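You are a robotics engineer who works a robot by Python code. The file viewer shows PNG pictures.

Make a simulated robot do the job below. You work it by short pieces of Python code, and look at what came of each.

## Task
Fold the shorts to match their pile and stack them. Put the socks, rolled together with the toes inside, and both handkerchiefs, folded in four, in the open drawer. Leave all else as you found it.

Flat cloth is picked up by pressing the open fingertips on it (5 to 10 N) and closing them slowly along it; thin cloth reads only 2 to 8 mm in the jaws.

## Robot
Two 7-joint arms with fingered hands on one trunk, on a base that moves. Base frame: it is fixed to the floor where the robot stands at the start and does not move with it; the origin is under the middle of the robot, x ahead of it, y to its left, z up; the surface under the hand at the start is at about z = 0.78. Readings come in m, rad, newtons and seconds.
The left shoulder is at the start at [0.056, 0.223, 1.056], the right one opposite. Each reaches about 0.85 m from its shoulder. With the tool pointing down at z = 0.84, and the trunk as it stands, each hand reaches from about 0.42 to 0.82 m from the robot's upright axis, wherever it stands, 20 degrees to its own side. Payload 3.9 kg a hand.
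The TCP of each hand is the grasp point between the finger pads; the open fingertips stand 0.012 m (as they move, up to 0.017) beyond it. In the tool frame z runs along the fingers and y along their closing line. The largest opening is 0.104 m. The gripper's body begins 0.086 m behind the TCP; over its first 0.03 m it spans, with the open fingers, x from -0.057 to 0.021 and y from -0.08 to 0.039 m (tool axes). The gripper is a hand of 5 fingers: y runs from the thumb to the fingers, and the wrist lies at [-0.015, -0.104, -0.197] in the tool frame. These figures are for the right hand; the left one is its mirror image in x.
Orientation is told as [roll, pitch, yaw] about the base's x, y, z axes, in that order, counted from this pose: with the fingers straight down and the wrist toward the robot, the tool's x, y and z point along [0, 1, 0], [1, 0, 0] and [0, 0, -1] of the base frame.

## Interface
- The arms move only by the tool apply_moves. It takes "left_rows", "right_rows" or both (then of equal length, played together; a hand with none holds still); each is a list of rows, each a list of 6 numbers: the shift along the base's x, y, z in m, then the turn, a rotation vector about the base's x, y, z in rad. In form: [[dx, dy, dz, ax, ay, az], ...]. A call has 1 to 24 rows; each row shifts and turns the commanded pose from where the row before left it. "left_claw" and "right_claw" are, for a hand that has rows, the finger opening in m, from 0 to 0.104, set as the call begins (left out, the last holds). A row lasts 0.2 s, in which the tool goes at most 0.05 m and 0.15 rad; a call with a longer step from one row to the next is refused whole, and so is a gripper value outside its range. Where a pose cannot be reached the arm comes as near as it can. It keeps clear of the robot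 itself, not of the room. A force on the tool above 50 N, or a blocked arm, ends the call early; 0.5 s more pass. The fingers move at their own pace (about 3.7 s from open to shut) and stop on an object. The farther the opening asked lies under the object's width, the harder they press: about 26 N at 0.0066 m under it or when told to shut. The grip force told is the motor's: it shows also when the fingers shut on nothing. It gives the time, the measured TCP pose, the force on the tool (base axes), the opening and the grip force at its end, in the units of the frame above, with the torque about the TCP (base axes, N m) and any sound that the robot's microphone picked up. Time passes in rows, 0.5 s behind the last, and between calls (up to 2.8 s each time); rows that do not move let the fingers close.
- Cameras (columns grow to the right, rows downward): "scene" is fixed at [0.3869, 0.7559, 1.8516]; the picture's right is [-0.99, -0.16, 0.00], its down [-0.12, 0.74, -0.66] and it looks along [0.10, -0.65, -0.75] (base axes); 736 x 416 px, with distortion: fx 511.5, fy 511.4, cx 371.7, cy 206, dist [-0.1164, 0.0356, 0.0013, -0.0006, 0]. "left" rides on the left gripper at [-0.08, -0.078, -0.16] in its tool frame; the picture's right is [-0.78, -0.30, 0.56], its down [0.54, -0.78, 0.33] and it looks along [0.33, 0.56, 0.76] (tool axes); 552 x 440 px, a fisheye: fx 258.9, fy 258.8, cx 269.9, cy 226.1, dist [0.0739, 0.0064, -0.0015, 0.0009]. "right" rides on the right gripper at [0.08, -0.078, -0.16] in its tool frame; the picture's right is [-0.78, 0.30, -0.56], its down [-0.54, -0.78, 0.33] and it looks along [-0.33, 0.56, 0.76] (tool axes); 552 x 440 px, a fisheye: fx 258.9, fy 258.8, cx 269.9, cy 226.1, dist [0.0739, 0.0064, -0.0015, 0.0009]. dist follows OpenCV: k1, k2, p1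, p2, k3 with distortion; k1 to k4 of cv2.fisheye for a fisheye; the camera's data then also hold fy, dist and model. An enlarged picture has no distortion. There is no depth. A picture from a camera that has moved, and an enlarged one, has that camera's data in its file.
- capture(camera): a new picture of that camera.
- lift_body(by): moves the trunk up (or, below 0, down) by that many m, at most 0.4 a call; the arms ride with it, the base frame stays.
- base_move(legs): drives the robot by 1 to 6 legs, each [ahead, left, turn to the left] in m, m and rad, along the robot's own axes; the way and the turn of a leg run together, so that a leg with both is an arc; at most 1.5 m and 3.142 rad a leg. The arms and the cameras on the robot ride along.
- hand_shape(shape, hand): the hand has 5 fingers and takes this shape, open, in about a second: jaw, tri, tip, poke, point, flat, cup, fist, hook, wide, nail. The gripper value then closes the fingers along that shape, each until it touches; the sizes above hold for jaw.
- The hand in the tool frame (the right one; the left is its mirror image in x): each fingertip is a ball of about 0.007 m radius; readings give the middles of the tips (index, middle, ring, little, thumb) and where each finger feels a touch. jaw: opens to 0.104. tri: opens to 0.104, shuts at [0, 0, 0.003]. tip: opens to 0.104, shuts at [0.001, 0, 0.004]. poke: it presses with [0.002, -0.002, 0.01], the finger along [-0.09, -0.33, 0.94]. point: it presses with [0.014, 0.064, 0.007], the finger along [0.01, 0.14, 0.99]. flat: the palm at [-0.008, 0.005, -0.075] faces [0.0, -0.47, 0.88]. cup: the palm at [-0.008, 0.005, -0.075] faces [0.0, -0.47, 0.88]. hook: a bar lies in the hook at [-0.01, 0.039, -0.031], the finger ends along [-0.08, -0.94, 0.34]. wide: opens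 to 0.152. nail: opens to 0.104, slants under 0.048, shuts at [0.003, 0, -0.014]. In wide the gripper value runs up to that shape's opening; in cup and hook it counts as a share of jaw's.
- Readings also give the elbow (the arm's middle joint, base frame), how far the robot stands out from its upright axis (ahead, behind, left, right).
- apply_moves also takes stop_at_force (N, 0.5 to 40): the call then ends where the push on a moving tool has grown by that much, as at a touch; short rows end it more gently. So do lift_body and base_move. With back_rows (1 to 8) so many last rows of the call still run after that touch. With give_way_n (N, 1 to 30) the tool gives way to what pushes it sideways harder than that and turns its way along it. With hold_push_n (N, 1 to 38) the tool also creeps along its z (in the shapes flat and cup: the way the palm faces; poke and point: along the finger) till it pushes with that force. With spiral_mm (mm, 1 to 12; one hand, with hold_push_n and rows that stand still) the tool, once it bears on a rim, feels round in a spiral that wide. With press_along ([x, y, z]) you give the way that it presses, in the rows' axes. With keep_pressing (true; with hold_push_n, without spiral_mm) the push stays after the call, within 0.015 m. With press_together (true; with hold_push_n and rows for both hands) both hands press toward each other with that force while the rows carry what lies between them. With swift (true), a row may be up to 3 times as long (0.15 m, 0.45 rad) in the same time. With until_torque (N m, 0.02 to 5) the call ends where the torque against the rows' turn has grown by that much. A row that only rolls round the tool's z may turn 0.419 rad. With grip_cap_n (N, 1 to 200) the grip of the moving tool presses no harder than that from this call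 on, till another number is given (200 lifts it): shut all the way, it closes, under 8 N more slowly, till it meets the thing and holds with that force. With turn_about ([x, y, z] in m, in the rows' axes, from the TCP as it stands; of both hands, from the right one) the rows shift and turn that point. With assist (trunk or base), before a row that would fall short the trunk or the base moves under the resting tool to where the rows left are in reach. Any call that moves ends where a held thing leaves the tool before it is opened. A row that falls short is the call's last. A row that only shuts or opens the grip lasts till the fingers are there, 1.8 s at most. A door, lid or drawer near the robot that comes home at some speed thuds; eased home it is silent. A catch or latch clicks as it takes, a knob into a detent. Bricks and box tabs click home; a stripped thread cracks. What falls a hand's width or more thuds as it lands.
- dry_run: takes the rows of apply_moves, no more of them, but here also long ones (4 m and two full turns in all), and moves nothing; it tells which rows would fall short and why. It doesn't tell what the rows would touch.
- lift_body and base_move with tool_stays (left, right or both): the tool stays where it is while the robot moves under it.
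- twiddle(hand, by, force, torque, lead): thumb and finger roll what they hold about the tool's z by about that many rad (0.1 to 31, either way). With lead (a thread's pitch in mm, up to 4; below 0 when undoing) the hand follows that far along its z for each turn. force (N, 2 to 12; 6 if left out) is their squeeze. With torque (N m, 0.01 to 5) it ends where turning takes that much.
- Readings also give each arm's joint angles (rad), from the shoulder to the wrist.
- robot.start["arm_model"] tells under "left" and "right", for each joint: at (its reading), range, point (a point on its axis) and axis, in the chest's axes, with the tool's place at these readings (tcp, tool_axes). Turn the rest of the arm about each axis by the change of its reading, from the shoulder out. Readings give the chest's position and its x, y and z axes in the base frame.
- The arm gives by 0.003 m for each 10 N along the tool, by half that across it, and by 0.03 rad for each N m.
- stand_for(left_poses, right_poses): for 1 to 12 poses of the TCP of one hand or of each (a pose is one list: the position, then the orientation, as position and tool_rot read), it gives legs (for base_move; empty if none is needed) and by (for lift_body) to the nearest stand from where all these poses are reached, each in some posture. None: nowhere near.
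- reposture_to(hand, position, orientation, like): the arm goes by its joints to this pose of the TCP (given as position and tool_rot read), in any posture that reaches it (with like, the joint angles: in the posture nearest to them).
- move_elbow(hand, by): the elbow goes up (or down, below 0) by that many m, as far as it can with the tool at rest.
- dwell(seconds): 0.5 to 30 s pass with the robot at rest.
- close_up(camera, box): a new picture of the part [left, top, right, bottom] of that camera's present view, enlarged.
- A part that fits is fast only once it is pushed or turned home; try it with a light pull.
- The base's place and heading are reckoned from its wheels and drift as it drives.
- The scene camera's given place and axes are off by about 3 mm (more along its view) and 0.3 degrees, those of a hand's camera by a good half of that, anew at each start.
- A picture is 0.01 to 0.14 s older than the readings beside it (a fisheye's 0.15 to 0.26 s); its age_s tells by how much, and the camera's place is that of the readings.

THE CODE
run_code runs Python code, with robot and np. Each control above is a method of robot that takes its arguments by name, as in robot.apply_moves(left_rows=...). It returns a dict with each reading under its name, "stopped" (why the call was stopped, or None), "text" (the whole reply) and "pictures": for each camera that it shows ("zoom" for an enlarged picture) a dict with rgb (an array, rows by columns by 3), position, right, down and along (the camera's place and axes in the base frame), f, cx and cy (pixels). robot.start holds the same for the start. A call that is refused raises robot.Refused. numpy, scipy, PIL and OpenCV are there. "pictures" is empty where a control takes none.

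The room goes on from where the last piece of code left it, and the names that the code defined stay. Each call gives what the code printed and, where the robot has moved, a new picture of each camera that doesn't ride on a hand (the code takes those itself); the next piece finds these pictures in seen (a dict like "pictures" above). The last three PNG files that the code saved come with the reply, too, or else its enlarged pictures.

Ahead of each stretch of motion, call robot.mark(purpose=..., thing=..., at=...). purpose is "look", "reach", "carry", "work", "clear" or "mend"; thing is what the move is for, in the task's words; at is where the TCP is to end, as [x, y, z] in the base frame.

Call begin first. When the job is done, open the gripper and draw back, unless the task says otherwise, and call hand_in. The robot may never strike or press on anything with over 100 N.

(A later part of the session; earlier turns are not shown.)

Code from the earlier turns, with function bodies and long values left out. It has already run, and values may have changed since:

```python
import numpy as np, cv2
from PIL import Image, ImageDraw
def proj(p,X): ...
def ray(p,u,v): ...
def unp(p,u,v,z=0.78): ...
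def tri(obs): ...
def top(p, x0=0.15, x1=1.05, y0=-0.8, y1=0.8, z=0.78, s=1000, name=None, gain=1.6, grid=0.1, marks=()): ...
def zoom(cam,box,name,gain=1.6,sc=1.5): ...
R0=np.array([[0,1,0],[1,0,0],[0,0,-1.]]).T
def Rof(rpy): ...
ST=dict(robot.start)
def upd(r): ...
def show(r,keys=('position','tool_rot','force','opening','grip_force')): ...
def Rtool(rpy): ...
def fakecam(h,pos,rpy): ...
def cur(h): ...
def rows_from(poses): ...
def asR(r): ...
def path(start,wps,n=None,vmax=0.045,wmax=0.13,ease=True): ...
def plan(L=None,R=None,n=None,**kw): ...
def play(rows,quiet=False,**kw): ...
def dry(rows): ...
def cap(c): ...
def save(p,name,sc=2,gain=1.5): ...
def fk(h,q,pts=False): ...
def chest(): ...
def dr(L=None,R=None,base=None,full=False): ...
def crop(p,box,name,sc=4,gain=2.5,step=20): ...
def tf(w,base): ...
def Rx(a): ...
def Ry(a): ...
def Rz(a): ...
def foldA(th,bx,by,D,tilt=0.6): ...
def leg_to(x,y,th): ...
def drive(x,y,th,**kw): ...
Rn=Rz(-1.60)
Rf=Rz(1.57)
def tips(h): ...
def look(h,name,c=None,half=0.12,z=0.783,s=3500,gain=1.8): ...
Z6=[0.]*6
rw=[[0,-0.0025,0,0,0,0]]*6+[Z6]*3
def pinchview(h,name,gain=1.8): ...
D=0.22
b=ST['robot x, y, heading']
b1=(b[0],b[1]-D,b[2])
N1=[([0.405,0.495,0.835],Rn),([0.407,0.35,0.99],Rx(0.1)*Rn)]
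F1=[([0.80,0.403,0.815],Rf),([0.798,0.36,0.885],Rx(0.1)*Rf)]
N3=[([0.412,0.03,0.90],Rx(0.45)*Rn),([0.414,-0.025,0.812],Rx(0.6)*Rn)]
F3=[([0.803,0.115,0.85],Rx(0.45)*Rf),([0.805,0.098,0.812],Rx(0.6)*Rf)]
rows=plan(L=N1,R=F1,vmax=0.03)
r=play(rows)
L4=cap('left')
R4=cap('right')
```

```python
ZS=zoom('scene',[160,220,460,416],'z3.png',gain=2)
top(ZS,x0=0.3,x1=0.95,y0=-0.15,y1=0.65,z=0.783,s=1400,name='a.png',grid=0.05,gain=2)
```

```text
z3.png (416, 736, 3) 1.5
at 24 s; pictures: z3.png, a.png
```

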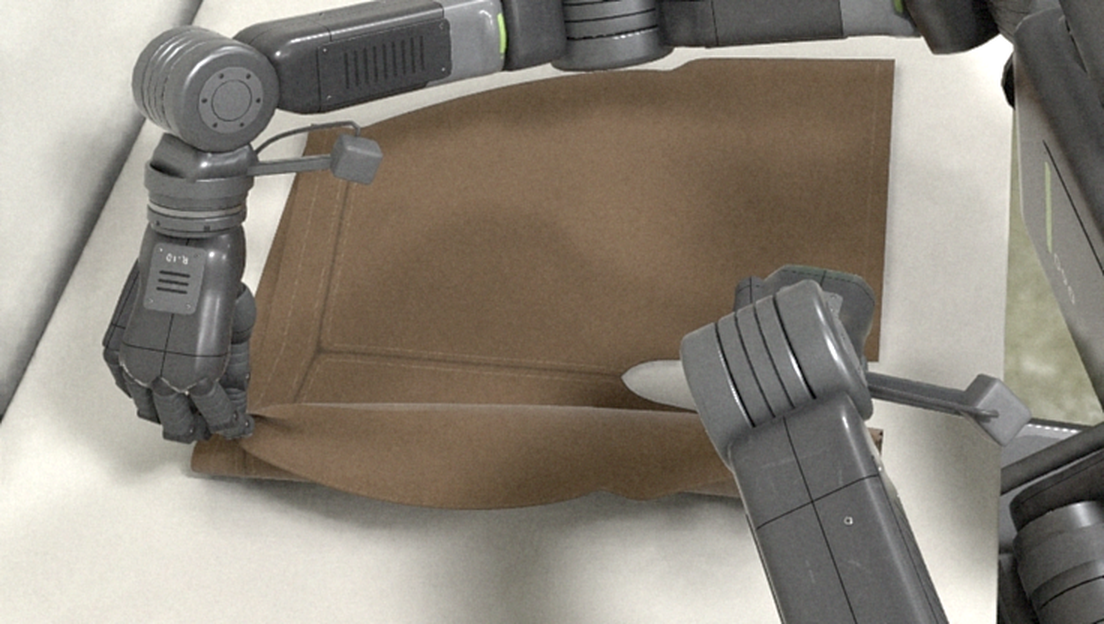

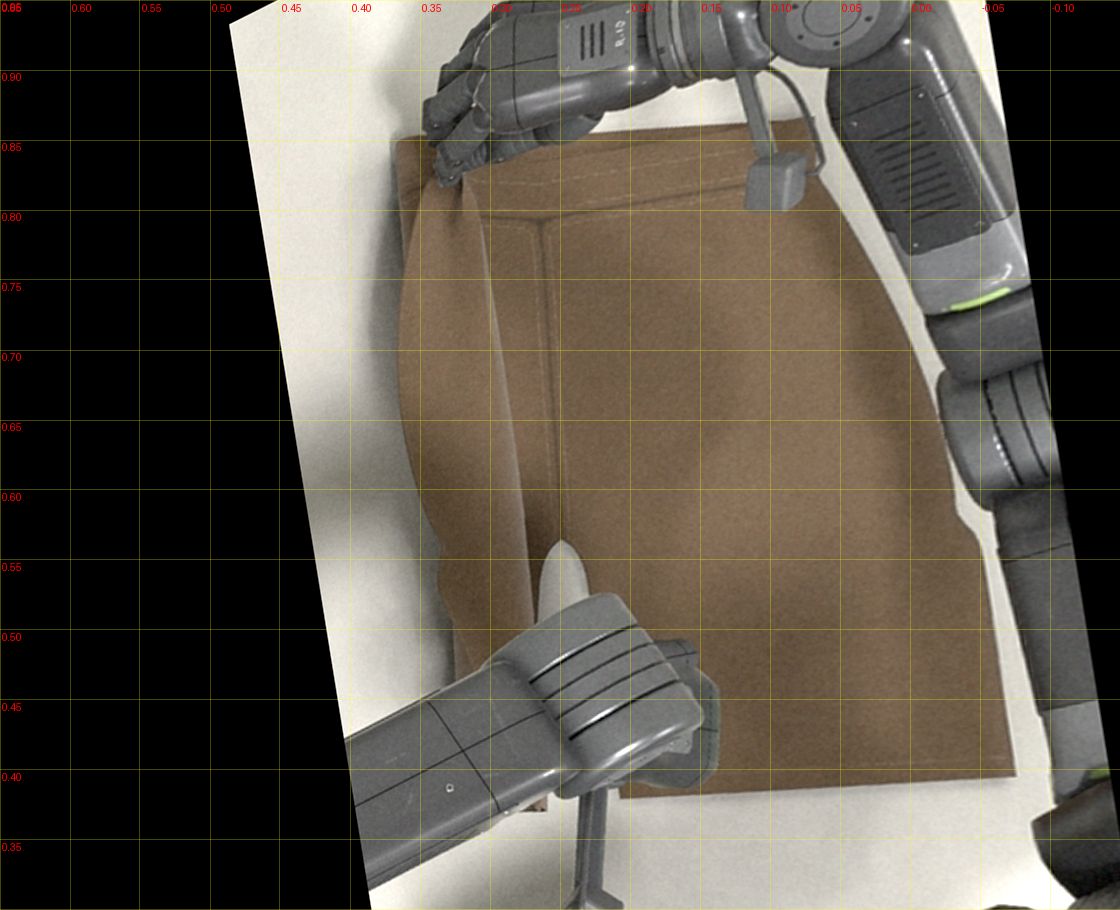

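```python
b=ST['robot x, y, heading']; b1=(b[0]+0.008,b[1]-0.20,b[2])
N3=[([0.424,0.05,0.905],Rx(0.45)*Rz(0.05)*Rn),([0.43,-0.024,0.815],Rx(0.65)*Rz(0.1)*Rn)]; F3=[([0.807,0.128,0.85],Rx(0.45)*Rf),([0.808,0.112,0.815],Rx(0.65)*Rf)]
t=dr(L=N3,R=F3,base=b1); print(t)
assert 'every row' in t
robot.mark(purpose='work',thing='shorts',at=[0.43,-0.024,0.815])
drive(*b1)
rows=plan(L=N3,R=F3,vmax=0.025,wmax=0.1)
if 'every row' in dry(rows): r=play(rows)
L4=cap('left'); R4=cap('right'); save(L4,'a.png',sc=1.5); save(R4,'b.png',sc=1.5)
ZS=zoom('scene',[160,190,460,390],'z3.png',gain=2); print(ST['left_elbow'],ST['right_elbow'])
```

```text
every row is in reach
t 25.7 stopped: None
  left {'position': [0.4134, 0.1511, 0.9874], 'tool_rot': [-0.007, 0.098, -1.602], 'force': [0.8, -0.1, -0.6], 'opening': 0.0, 'grip_force': 25.9}
  right {'position': [0.8044, 0.1608, 0.8799], 'tool_rot': [0.007, -0.093, 1.571], 'force': [-0.5, -0.6, -0.2], 'opening': 0.0021, 'grip_force': 26.3}
  base [0.1585, 0.0267, 0.407]
11 rows: every row is in reach
t 30.8 stopped: None
  left {'position': [0.429, -0.0224, 0.8141], 'tool_rot': [0.054, 0.648, -1.484], 'force': [1.0, 0.5, -0.2], 'opening': 0.0, 'grip_force': 26.8}
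  right {'position': [0.8079, 0.1132, 0.8157], 'tool_rot': [-0.002, -0.648, 1.569], 'force': [-0.9, -3.4, 0.0], 'opening': 0.0, 'grip_force': 26.3}
  | left joints allow a turn about the tool's z of: [0.349, -0.524]
  | right joints allow a turn about the tool's z of: [2.443, -1.047]
z3.png (416, 736, 3) 1.5
[0.453, 0.246, 1.044] [0.554, -0.221, 0.855]
at 31 s; pictures: scene, a.png, b.png, z3.png
```

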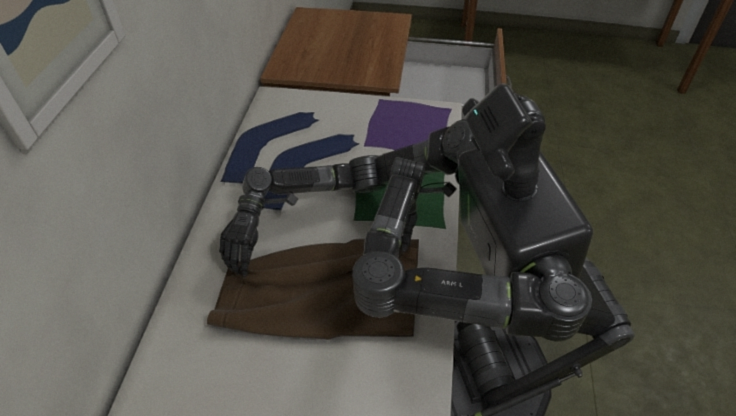

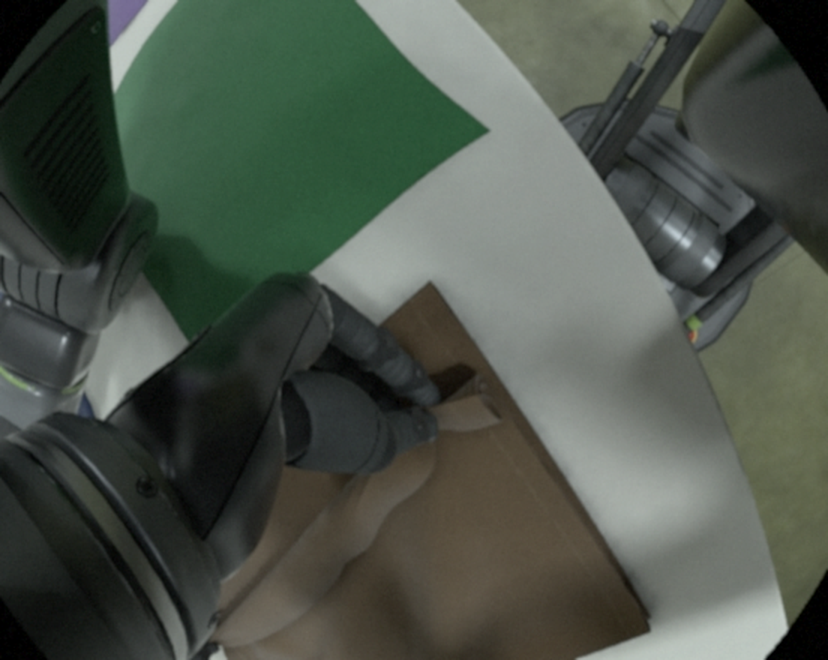

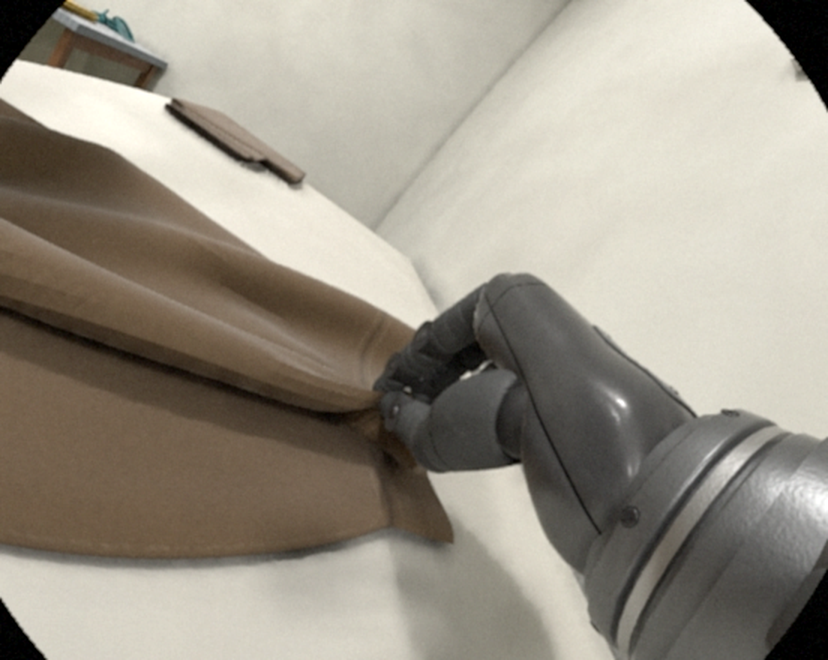

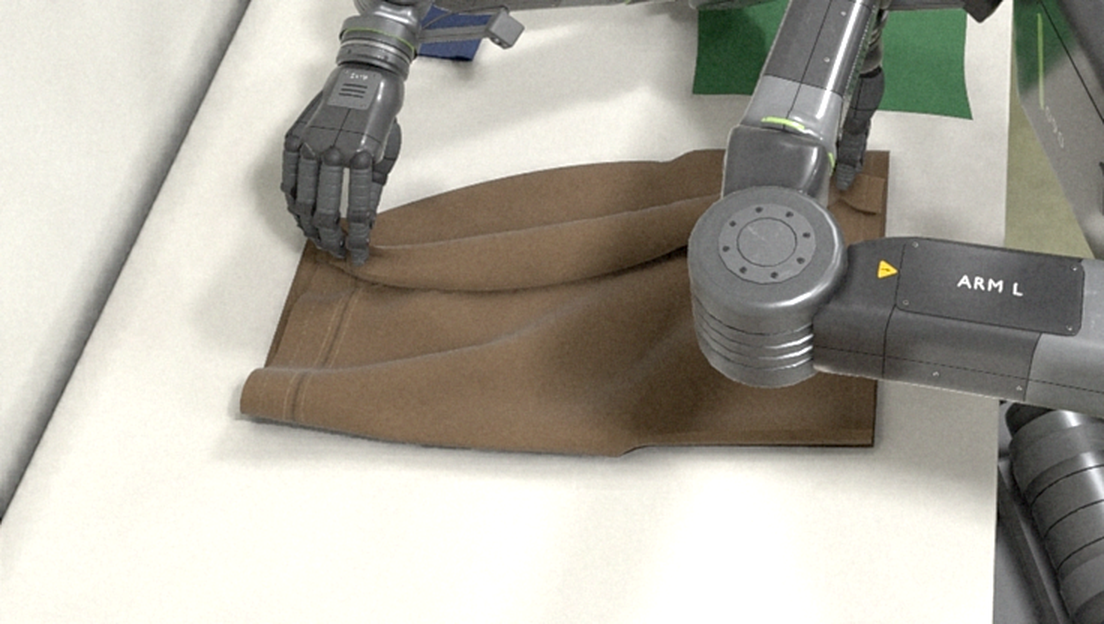

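```python
top(ZS,x0=0.3,x1=0.95,y0=-0.2,y1=0.4,z=0.787,s=1600,name='a.png',grid=0.05,gain=2,marks=np.r_[tips('left'),tips('right')])
top(L4,x0=0.3,x1=0.95,y0=-0.2,y1=0.4,z=0.787,s=1600,name='b.png',grid=0.05,gain=2)
pinchview('right','c.png')
print(ST['text'])
```

```text
time_s: 30.8
left_position: [0.429, -0.0224, 0.8141]
left_tool_rot: [0.054, 0.648, -1.484]
left_force: [1.0, 0.5, -0.2]
left_wrist_torque: [-0.02, 0.05, 0.02]
left_opening: 0.0
left_grip_force: 26.8
left_shape: jaw
left_fingertips: [[-0.0085, 0.0067, 0.0047], [0.0121, 0.0033, 0.0038], [0.0268, -0.0001, 0.0003], [0.0429, 0.0019, -0.0122], [-0.0008, -0.0065, 0.0036]]
left_joint angles: [1.696, -0.365, -1.613, 1.742, 1.489, -1.555, 0.183]
left_elbow: [0.453, 0.246, 1.044]
right_position: [0.8079, 0.1132, 0.8157]
right_tool_rot: [-0.002, -0.648, 1.569]
right_force: [-0.9, -3.4, 0.0]
right_wrist_torque: [0.18, -0.04, -0.12]
right_opening: 0.0
right_grip_force: 26.3
right_shape: jaw
right_fingertips: [[0.0074, 0.0113, 0.0058], [-0.0112, 0.0051, 0.0035], [-0.0274, 0.0018, 0.0002], [-0.0413, 0.0017, -0.0116], [0.0022, 0.003, -0.0009]]
right_joint angles: [0.895, 0.525, -0.344, 1.206, 1.78, -1.173, -1.171]
right_elbow: [0.554, -0.221, 0.855]
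left joints allow a turn about the tool's z of: [0.349, -0.524]
right joints allow a turn about the tool's z of: [2.443, -1.047]
trunk travel left (down, up): [-0.18, 0.212]
robot x, y, heading: [0.1585, 0.0266, 0.407]
stands out: [0.68, 0.42, 0.29, 0.46]
chest position: [0.1797, 0.0301, 1.0612]
chest axes: [[0.9055, 0.392, -0.1623], [-0.3969, 0.9178, 0.0021], [0.1498, 0.0625, 0.9867]]
at 31 s; pictures: a.png, b.png, c.png
```

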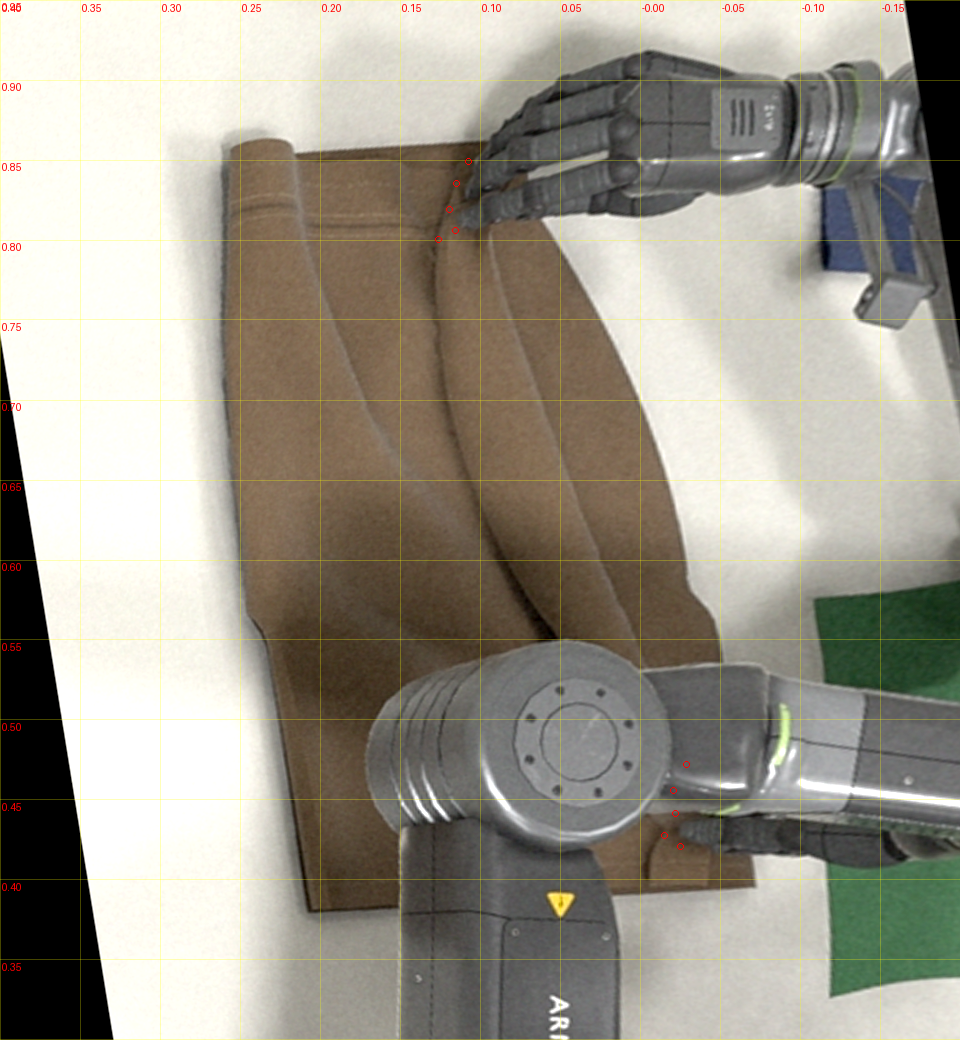

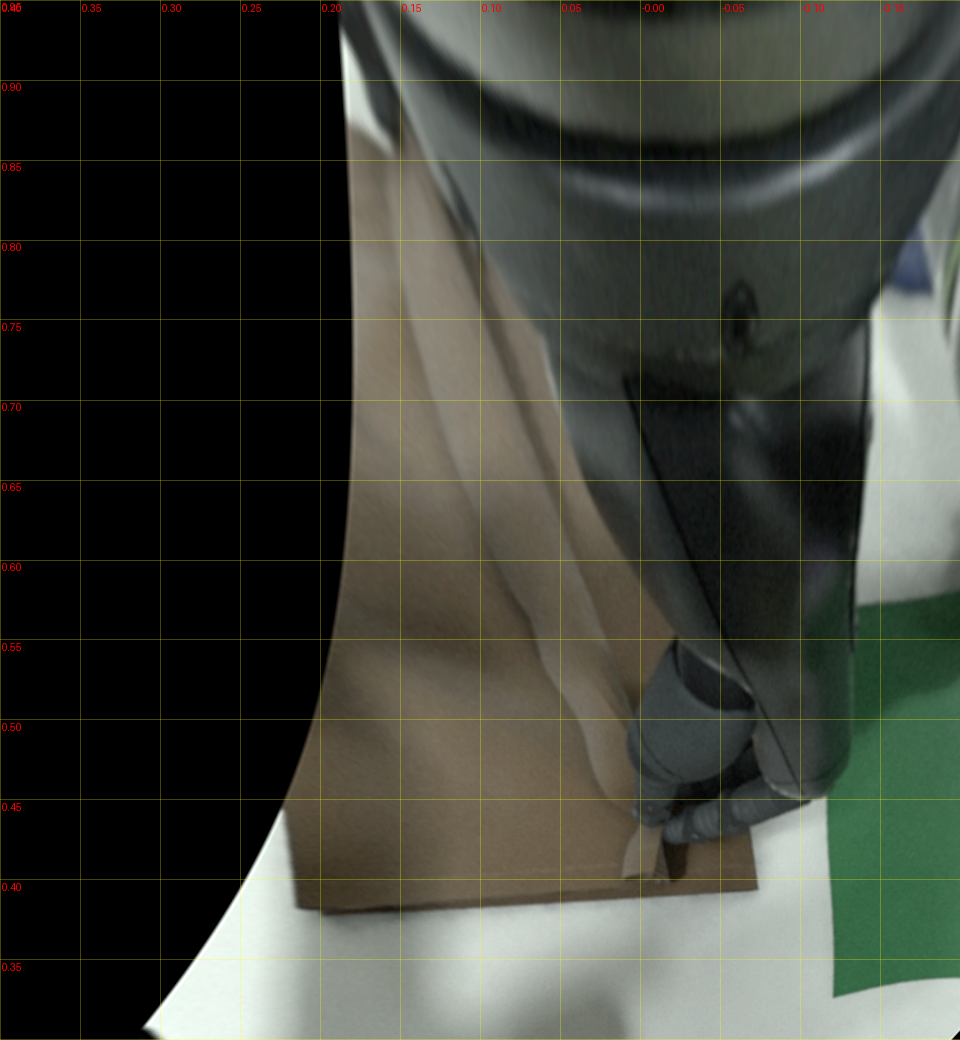

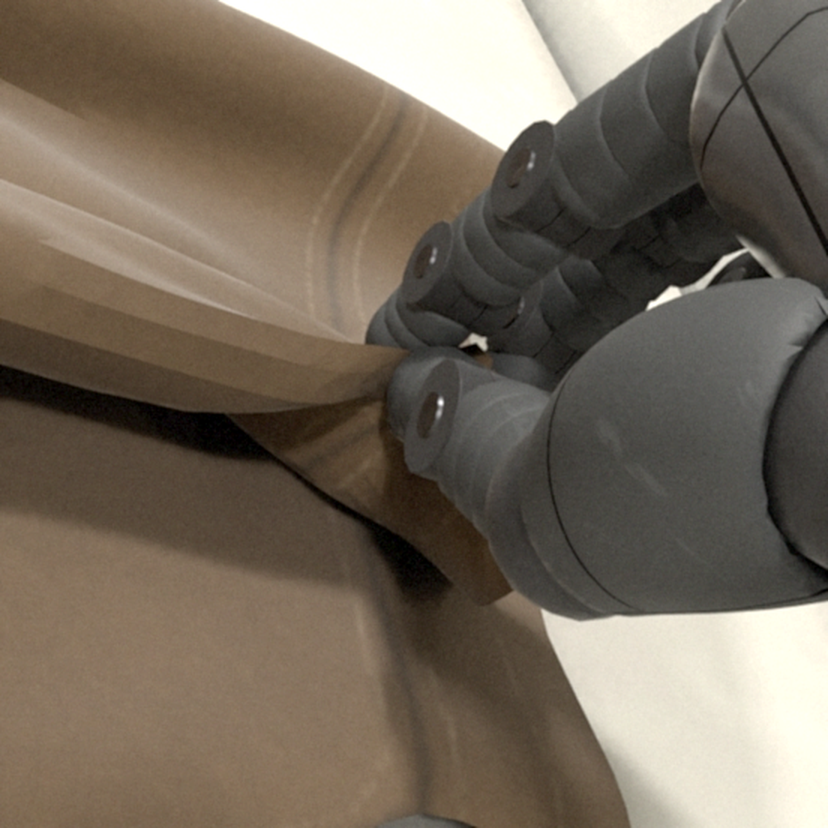

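```python
pl,rl=cur('left'); pr,rr=cur('right')
Lw=[(pl+[0,-0.005,0.0],rl),(pl+[0,-0.05,0.004],Rx(-0.2)*rl)]; Rw=[(pr+[0,-0.005,0.0],rr),(pr+[0.005,-0.06,0.004],Rx(-0.2)*rr)]
rows=plan(L=Lw,R=Rw,vmax=0.015,wmax=0.06)
rows={k:[Z6]*4+v for k,v in rows.items()}
t=dry(rows)
robot.mark(purpose='clear',thing='shorts',at=[float(v) for v in Lw[-1][0]])
if 'every row' in t:
    r=play(rows,left_claw=0.03,right_claw=0.03)
    ZS=zoom('scene',[160,190,460,390],'z3.png',gain=2); print(ST['left_elbow'],ST['right_elbow'])
    L4=cap('left'); R4=cap('right'); save(L4,'a.png',sc=1.5); save(R4,'b.png',sc=1.5)
```

```text
10 rows: every row is in reach
t 34.0 stopped: None
  left {'position': [0.4292, -0.0726, 0.8186], 'tool_rot': [0.037, 0.45, -1.494], 'force': [-0.2, 0.1, -0.1], 'opening': 0.0317, 'grip_force': 0.2}
  right {'position': [0.8134, 0.053, 0.8194], 'tool_rot': [0.002, -0.45, 1.566], 'force': [-0.2, -2.2, 0.1], 'opening': 0.0309, 'grip_force': 0.0}
  | left joints allow a turn about the tool's z of: [0.349, -0.349]
  | right joints allow a turn about the tool's z of: [3.84, -1.047]
z3.png (416, 736, 3) 1.5
[0.451, 0.24, 1.029] [0.562, -0.2559, 0.881]
at 34 s; pictures: scene, z3.png, a.png, b.png
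```

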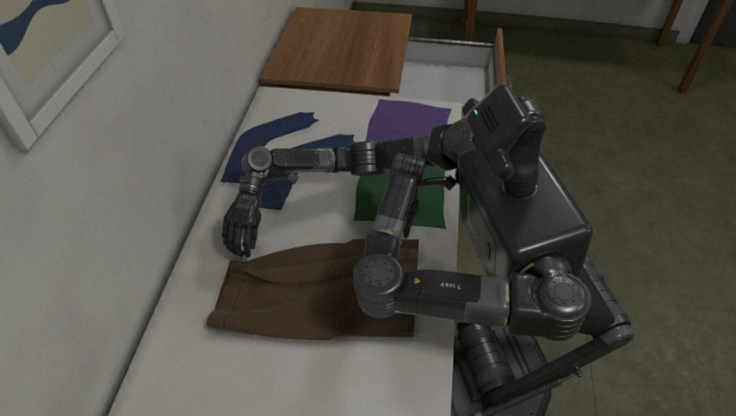

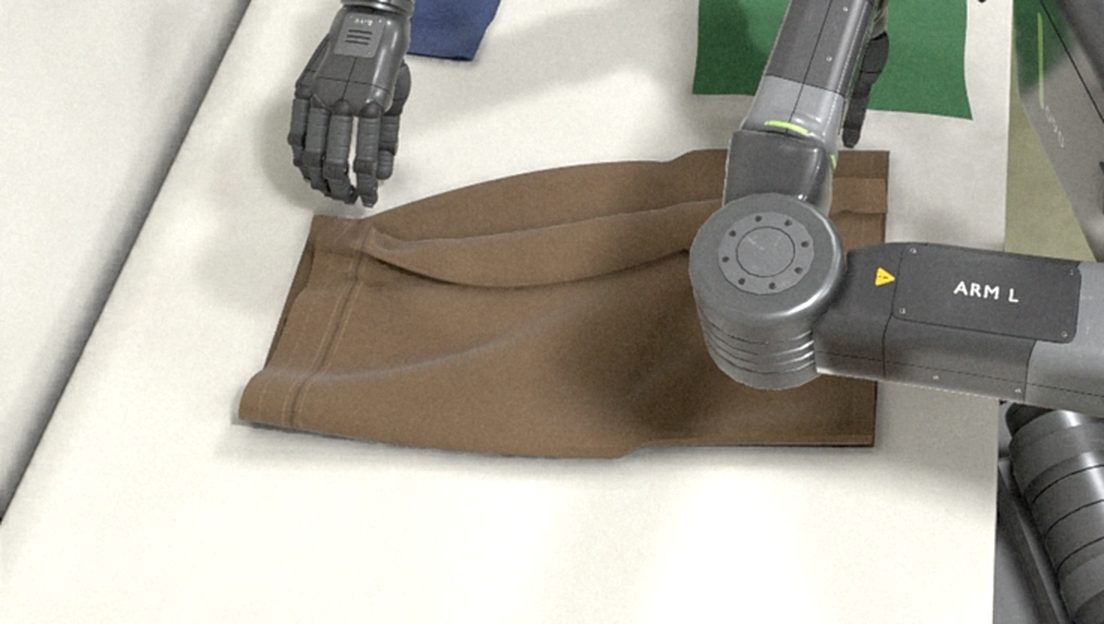

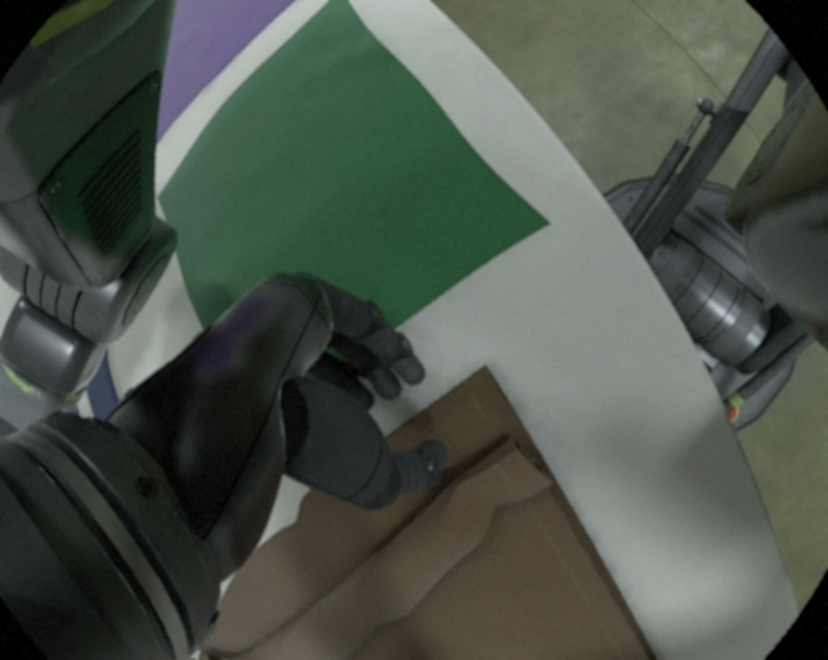

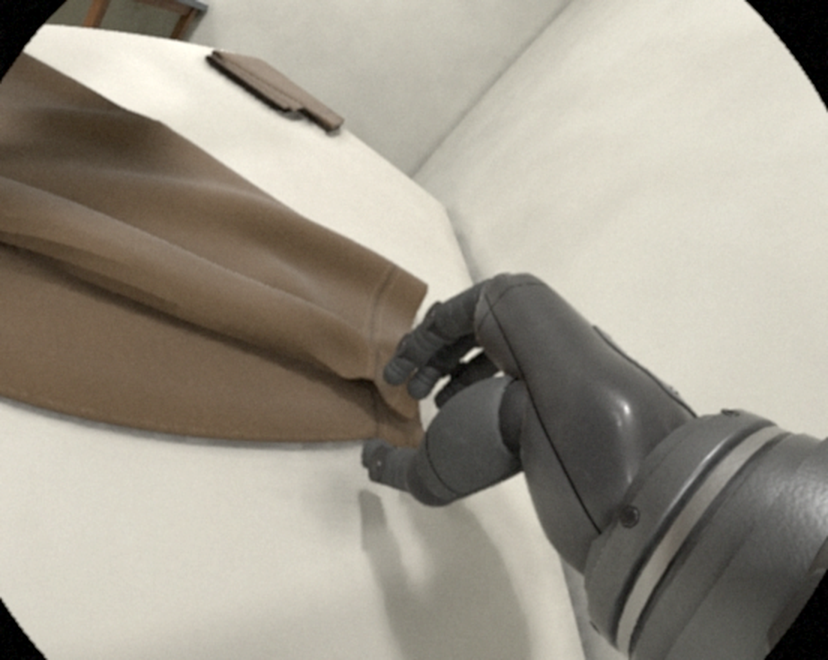

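```python
ZL=zoom('left',[130,230,390,440],'c.png',gain=2,sc=2)
top(ZS,x0=0.35,x1=0.9,y0=-0.12,y1=0.3,z=0.795,s=1800,name='a.png',grid=0.05,gain=2.2)
top(ZL,x0=0.35,x1=0.9,y0=-0.12,y1=0.3,z=0.795,s=1800,name='b.png',grid=0.05,gain=2.2)
Image.fromarray(np.hstack([np.array(Image.open('a.png')),np.array(Image.open('b.png'))])).save('a.png')
ZR=zoom('right',[0,60,280,320],'b.png',gain=2,sc=2)
```

```text
c.png (552, 552, 3) 2
b.png (552, 552, 3) 2
at 34 s; pictures: c.png, a.png, b.png
```

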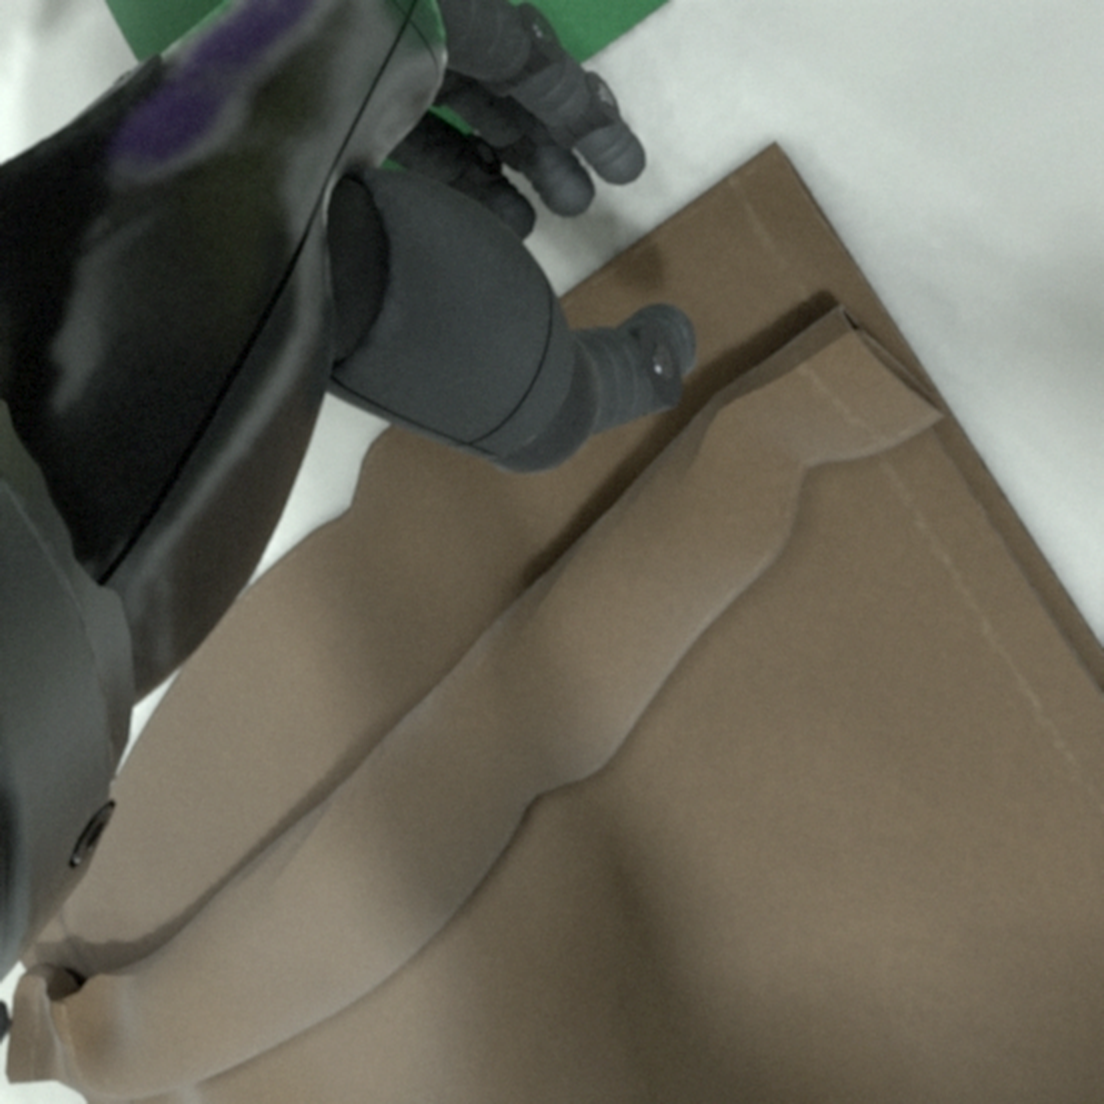

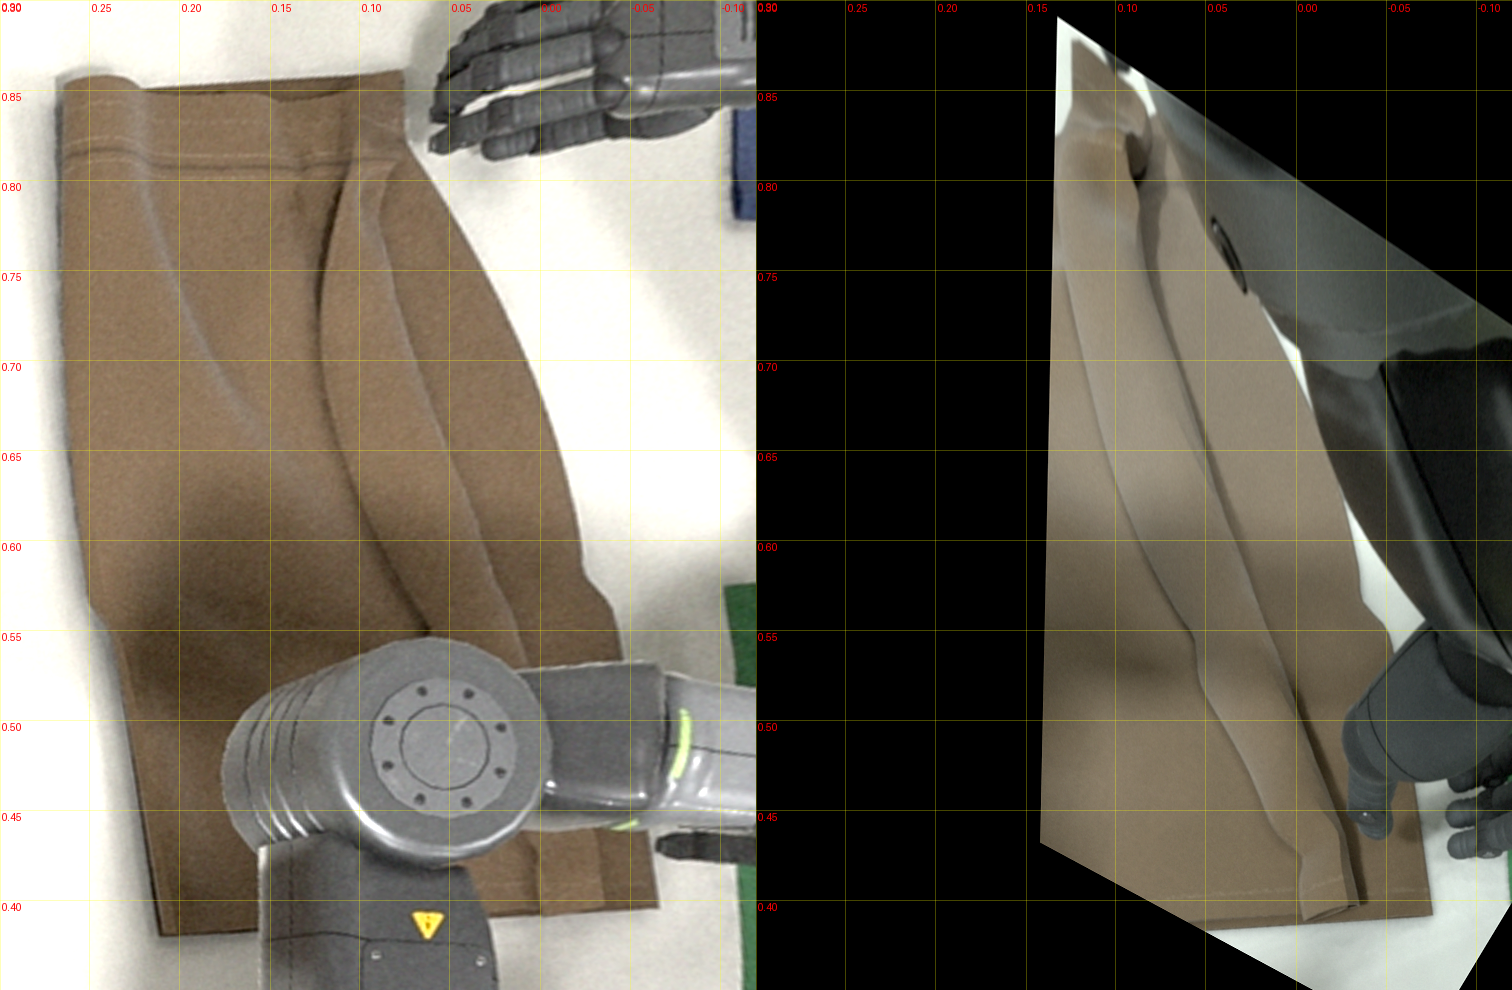

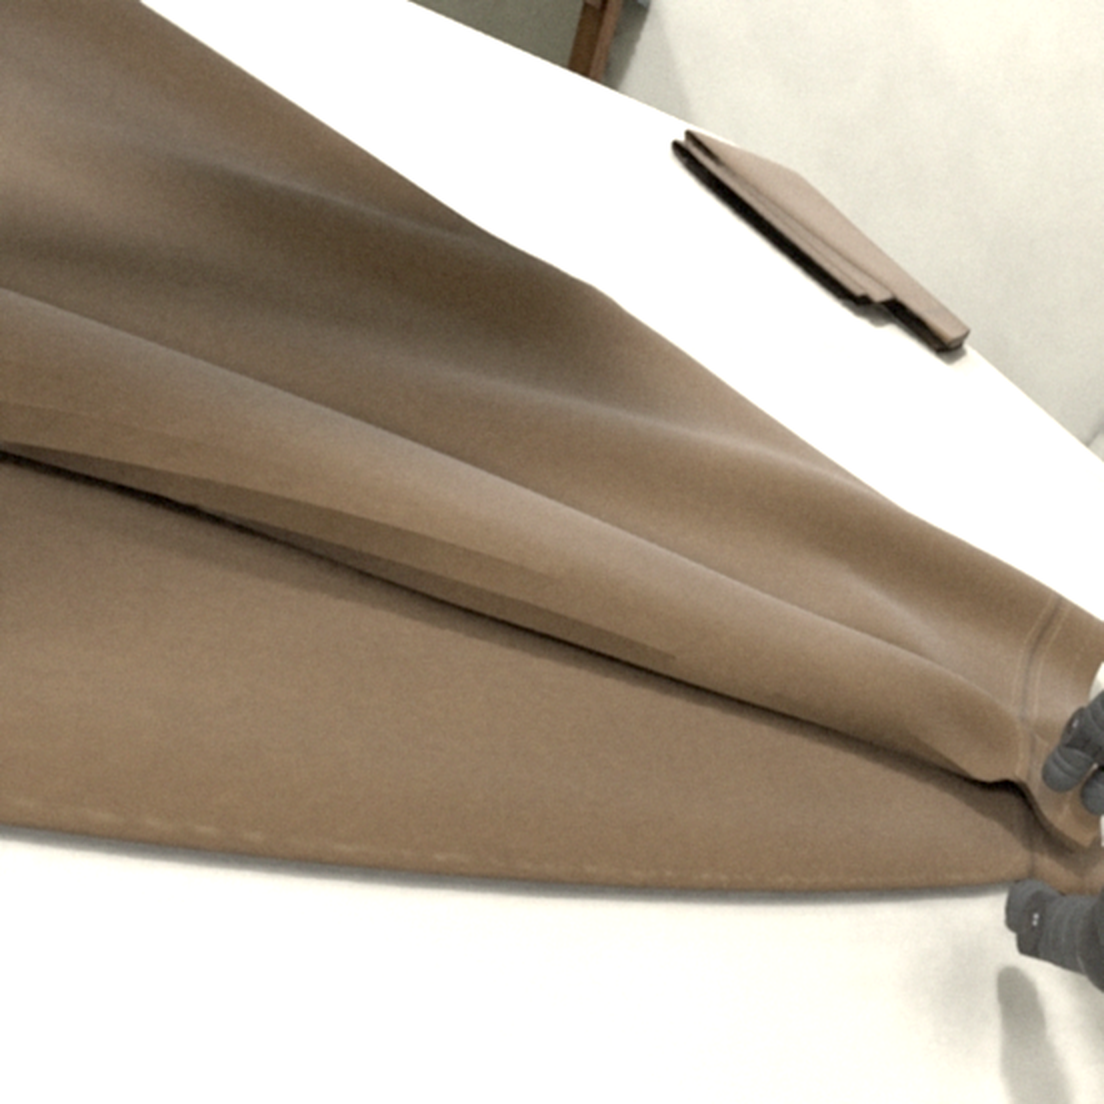

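```python
def tcp_for(tip_tool,tip_world,R): return np.array(tip_world,float)-R.as_matrix()@R0@np.array(tip_tool,float)
RL=Rz(0.1)*Rx(-0.25)*Rz(-1.57); RR=Rz(0.2)*Rx(-0.25)*Rz(1.57)
th=[0,-0.047,0.003]; fi=[-0.003,0.047,0.004]
zt=0.796
Lw=[(tcp_for(th,[0.44,-0.01,0.86],Rx(0.3)*RL),Rx(0.3)*RL),(tcp_for(th,[0.455,0.05,0.835],RL),RL),(tcp_for(th,[0.46,0.052,zt],RL),RL)]
Rw=[(tcp_for(fi,[0.76,0.11,0.87],Rx(0.3)*RR),Rx(0.3)*RR),(tcp_for(fi,[0.665,0.145,0.835],RR),RR),(tcp_for(fi,[0.655,0.142,zt],RR),RR)]
Lw2=[(tcp_for(th,[0.47,-0.005,zt],RL),RL),(tcp_for(th,[0.485,-0.075,zt+0.002],RL),RL)]
Rw2=[(tcp_for(fi,[0.675,0.06,zt],RR),RR),(tcp_for(fi,[0.70,-0.03,zt+0.002],RR),RR)]
print(dr(L=Lw+Lw2,R=Rw+Rw2))
print([w[0].round(3) for w in Lw+Lw2],[w[0].round(3) for w in Rw+Rw2])
```

```text
every row is in reach
[array([ 0.445, -0.057,  0.861]), array([0.46 , 0.005, 0.85 ]), array([0.465, 0.007, 0.811]), array([ 0.475, -0.05 ,  0.811]), array([ 0.49 , -0.12 ,  0.813])] [array([0.766, 0.063, 0.872]), array([0.671, 0.101, 0.851]), array([0.661, 0.098, 0.812]), array([0.681, 0.016, 0.812]), array([ 0.706, -0.074,  0.814])]
at 34 s; pictures: scene
```

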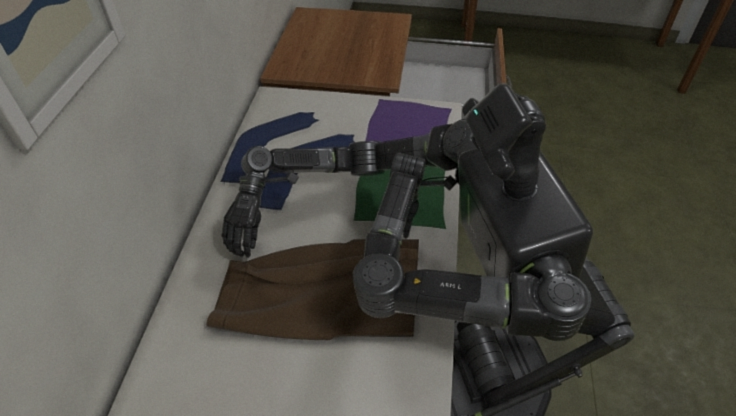

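```python
robot.mark(purpose='mend',thing='shorts',at=[0.465,0.007,0.811])
rows=plan(L=Lw,R=Rw,vmax=0.03,wmax=0.1)
r=play(rows,left_claw=0.08,right_claw=0.08)
print(ST['left_elbow'],ST['right_elbow'],tips('left').round(3),tips('right').round(3))
L4=cap('left'); R4=cap('right'); save(L4,'a.png',sc=1.5); save(R4,'b.png',sc=1.5)
```

```text
t 36.9 stopped: None
  left {'position': [0.4643, 0.0074, 0.8102], 'tool_rot': [-0.005, -0.253, -1.464], 'force': [0.0, -0.6, 0.1], 'opening': 0.0792, 'grip_force': 0.0}
  right {'position': [0.6603, 0.0976, 0.8115], 'tool_rot': [0.002, 0.253, 1.773], 'force': [0.0, 1.1, 0.2], 'opening': 0.08, 'grip_force': 0.1}
  | left joints allow a turn about the tool's z of: [3.142, -2.618]
  | right joints allow a turn about the tool's z of: [3.316, -2.618]
[0.368, 0.446, 0.953] [0.593, -0.216, 0.916] [[ 0.463 -0.039  0.818]
 [ 0.48  -0.038  0.818]
 [ 0.497 -0.035  0.821]
 [ 0.511 -0.03   0.835]
 [ 0.46   0.053  0.795]] [[0.645 0.14  0.796]
 [0.662 0.143 0.795]
 [0.678 0.147 0.8  ]
 [0.692 0.153 0.814]
 [0.67  0.051 0.821]]
at 37 s; pictures: scene, a.png, b.png
```

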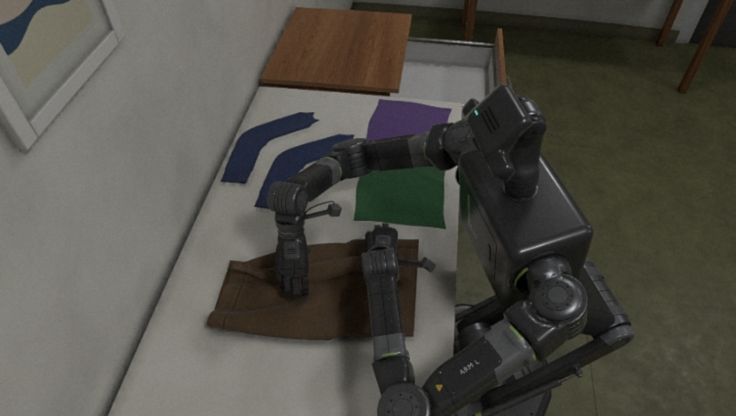

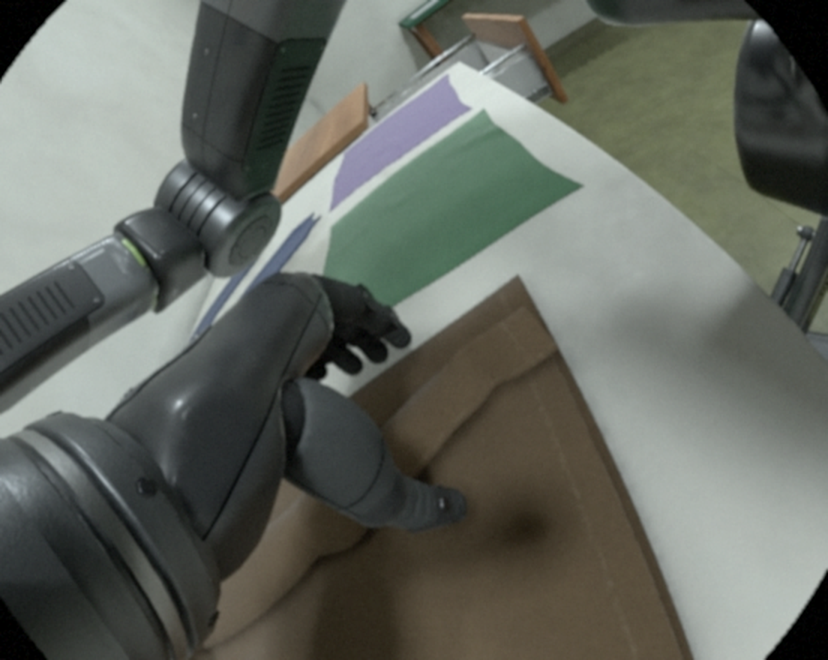

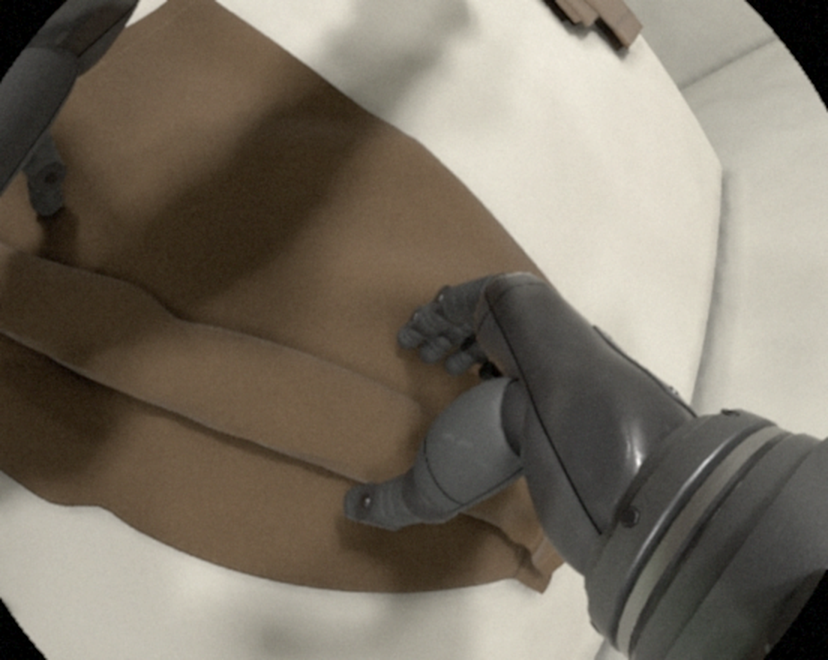

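```python
Lw2=[(tcp_for(th,[0.463,0.035,zt-0.003],RL),RL),(tcp_for(th,[0.472,-0.02,zt-0.003],RL),RL)]
Rw2=[(tcp_for(fi,[0.66,0.12,zt-0.001],RR),RR),(tcp_for(fi,[0.68,0.045,zt-0.001],RR),RR)]
rows=plan(L=Lw2,R=Rw2,vmax=0.014)
r=play(rows)
L4=cap('left'); R4=cap('right'); save(L4,'a.png',sc=1.5); save(R4,'b.png',sc=1.5)
```

```text
t 39.2 stopped: None
  left {'position': [0.4767, -0.0642, 0.8082], 'tool_rot': [0.002, -0.249, -1.477], 'force': [-0.3, -0.3, 0.3], 'opening': 0.0823, 'grip_force': 0.0}
  right {'position': [0.6859, 0.0014, 0.8102], 'tool_rot': [0.004, 0.251, 1.773], 'force': [0.0, 1.2, 0.3], 'opening': 0.0802, 'grip_force': 0.0}
  | left joints allow a turn about the tool's z of: [1.745, -1.745]
  | right joints allow a turn about the tool's z of: [3.142, -2.618]
at 39 s; pictures: scene, a.png, b.png
```

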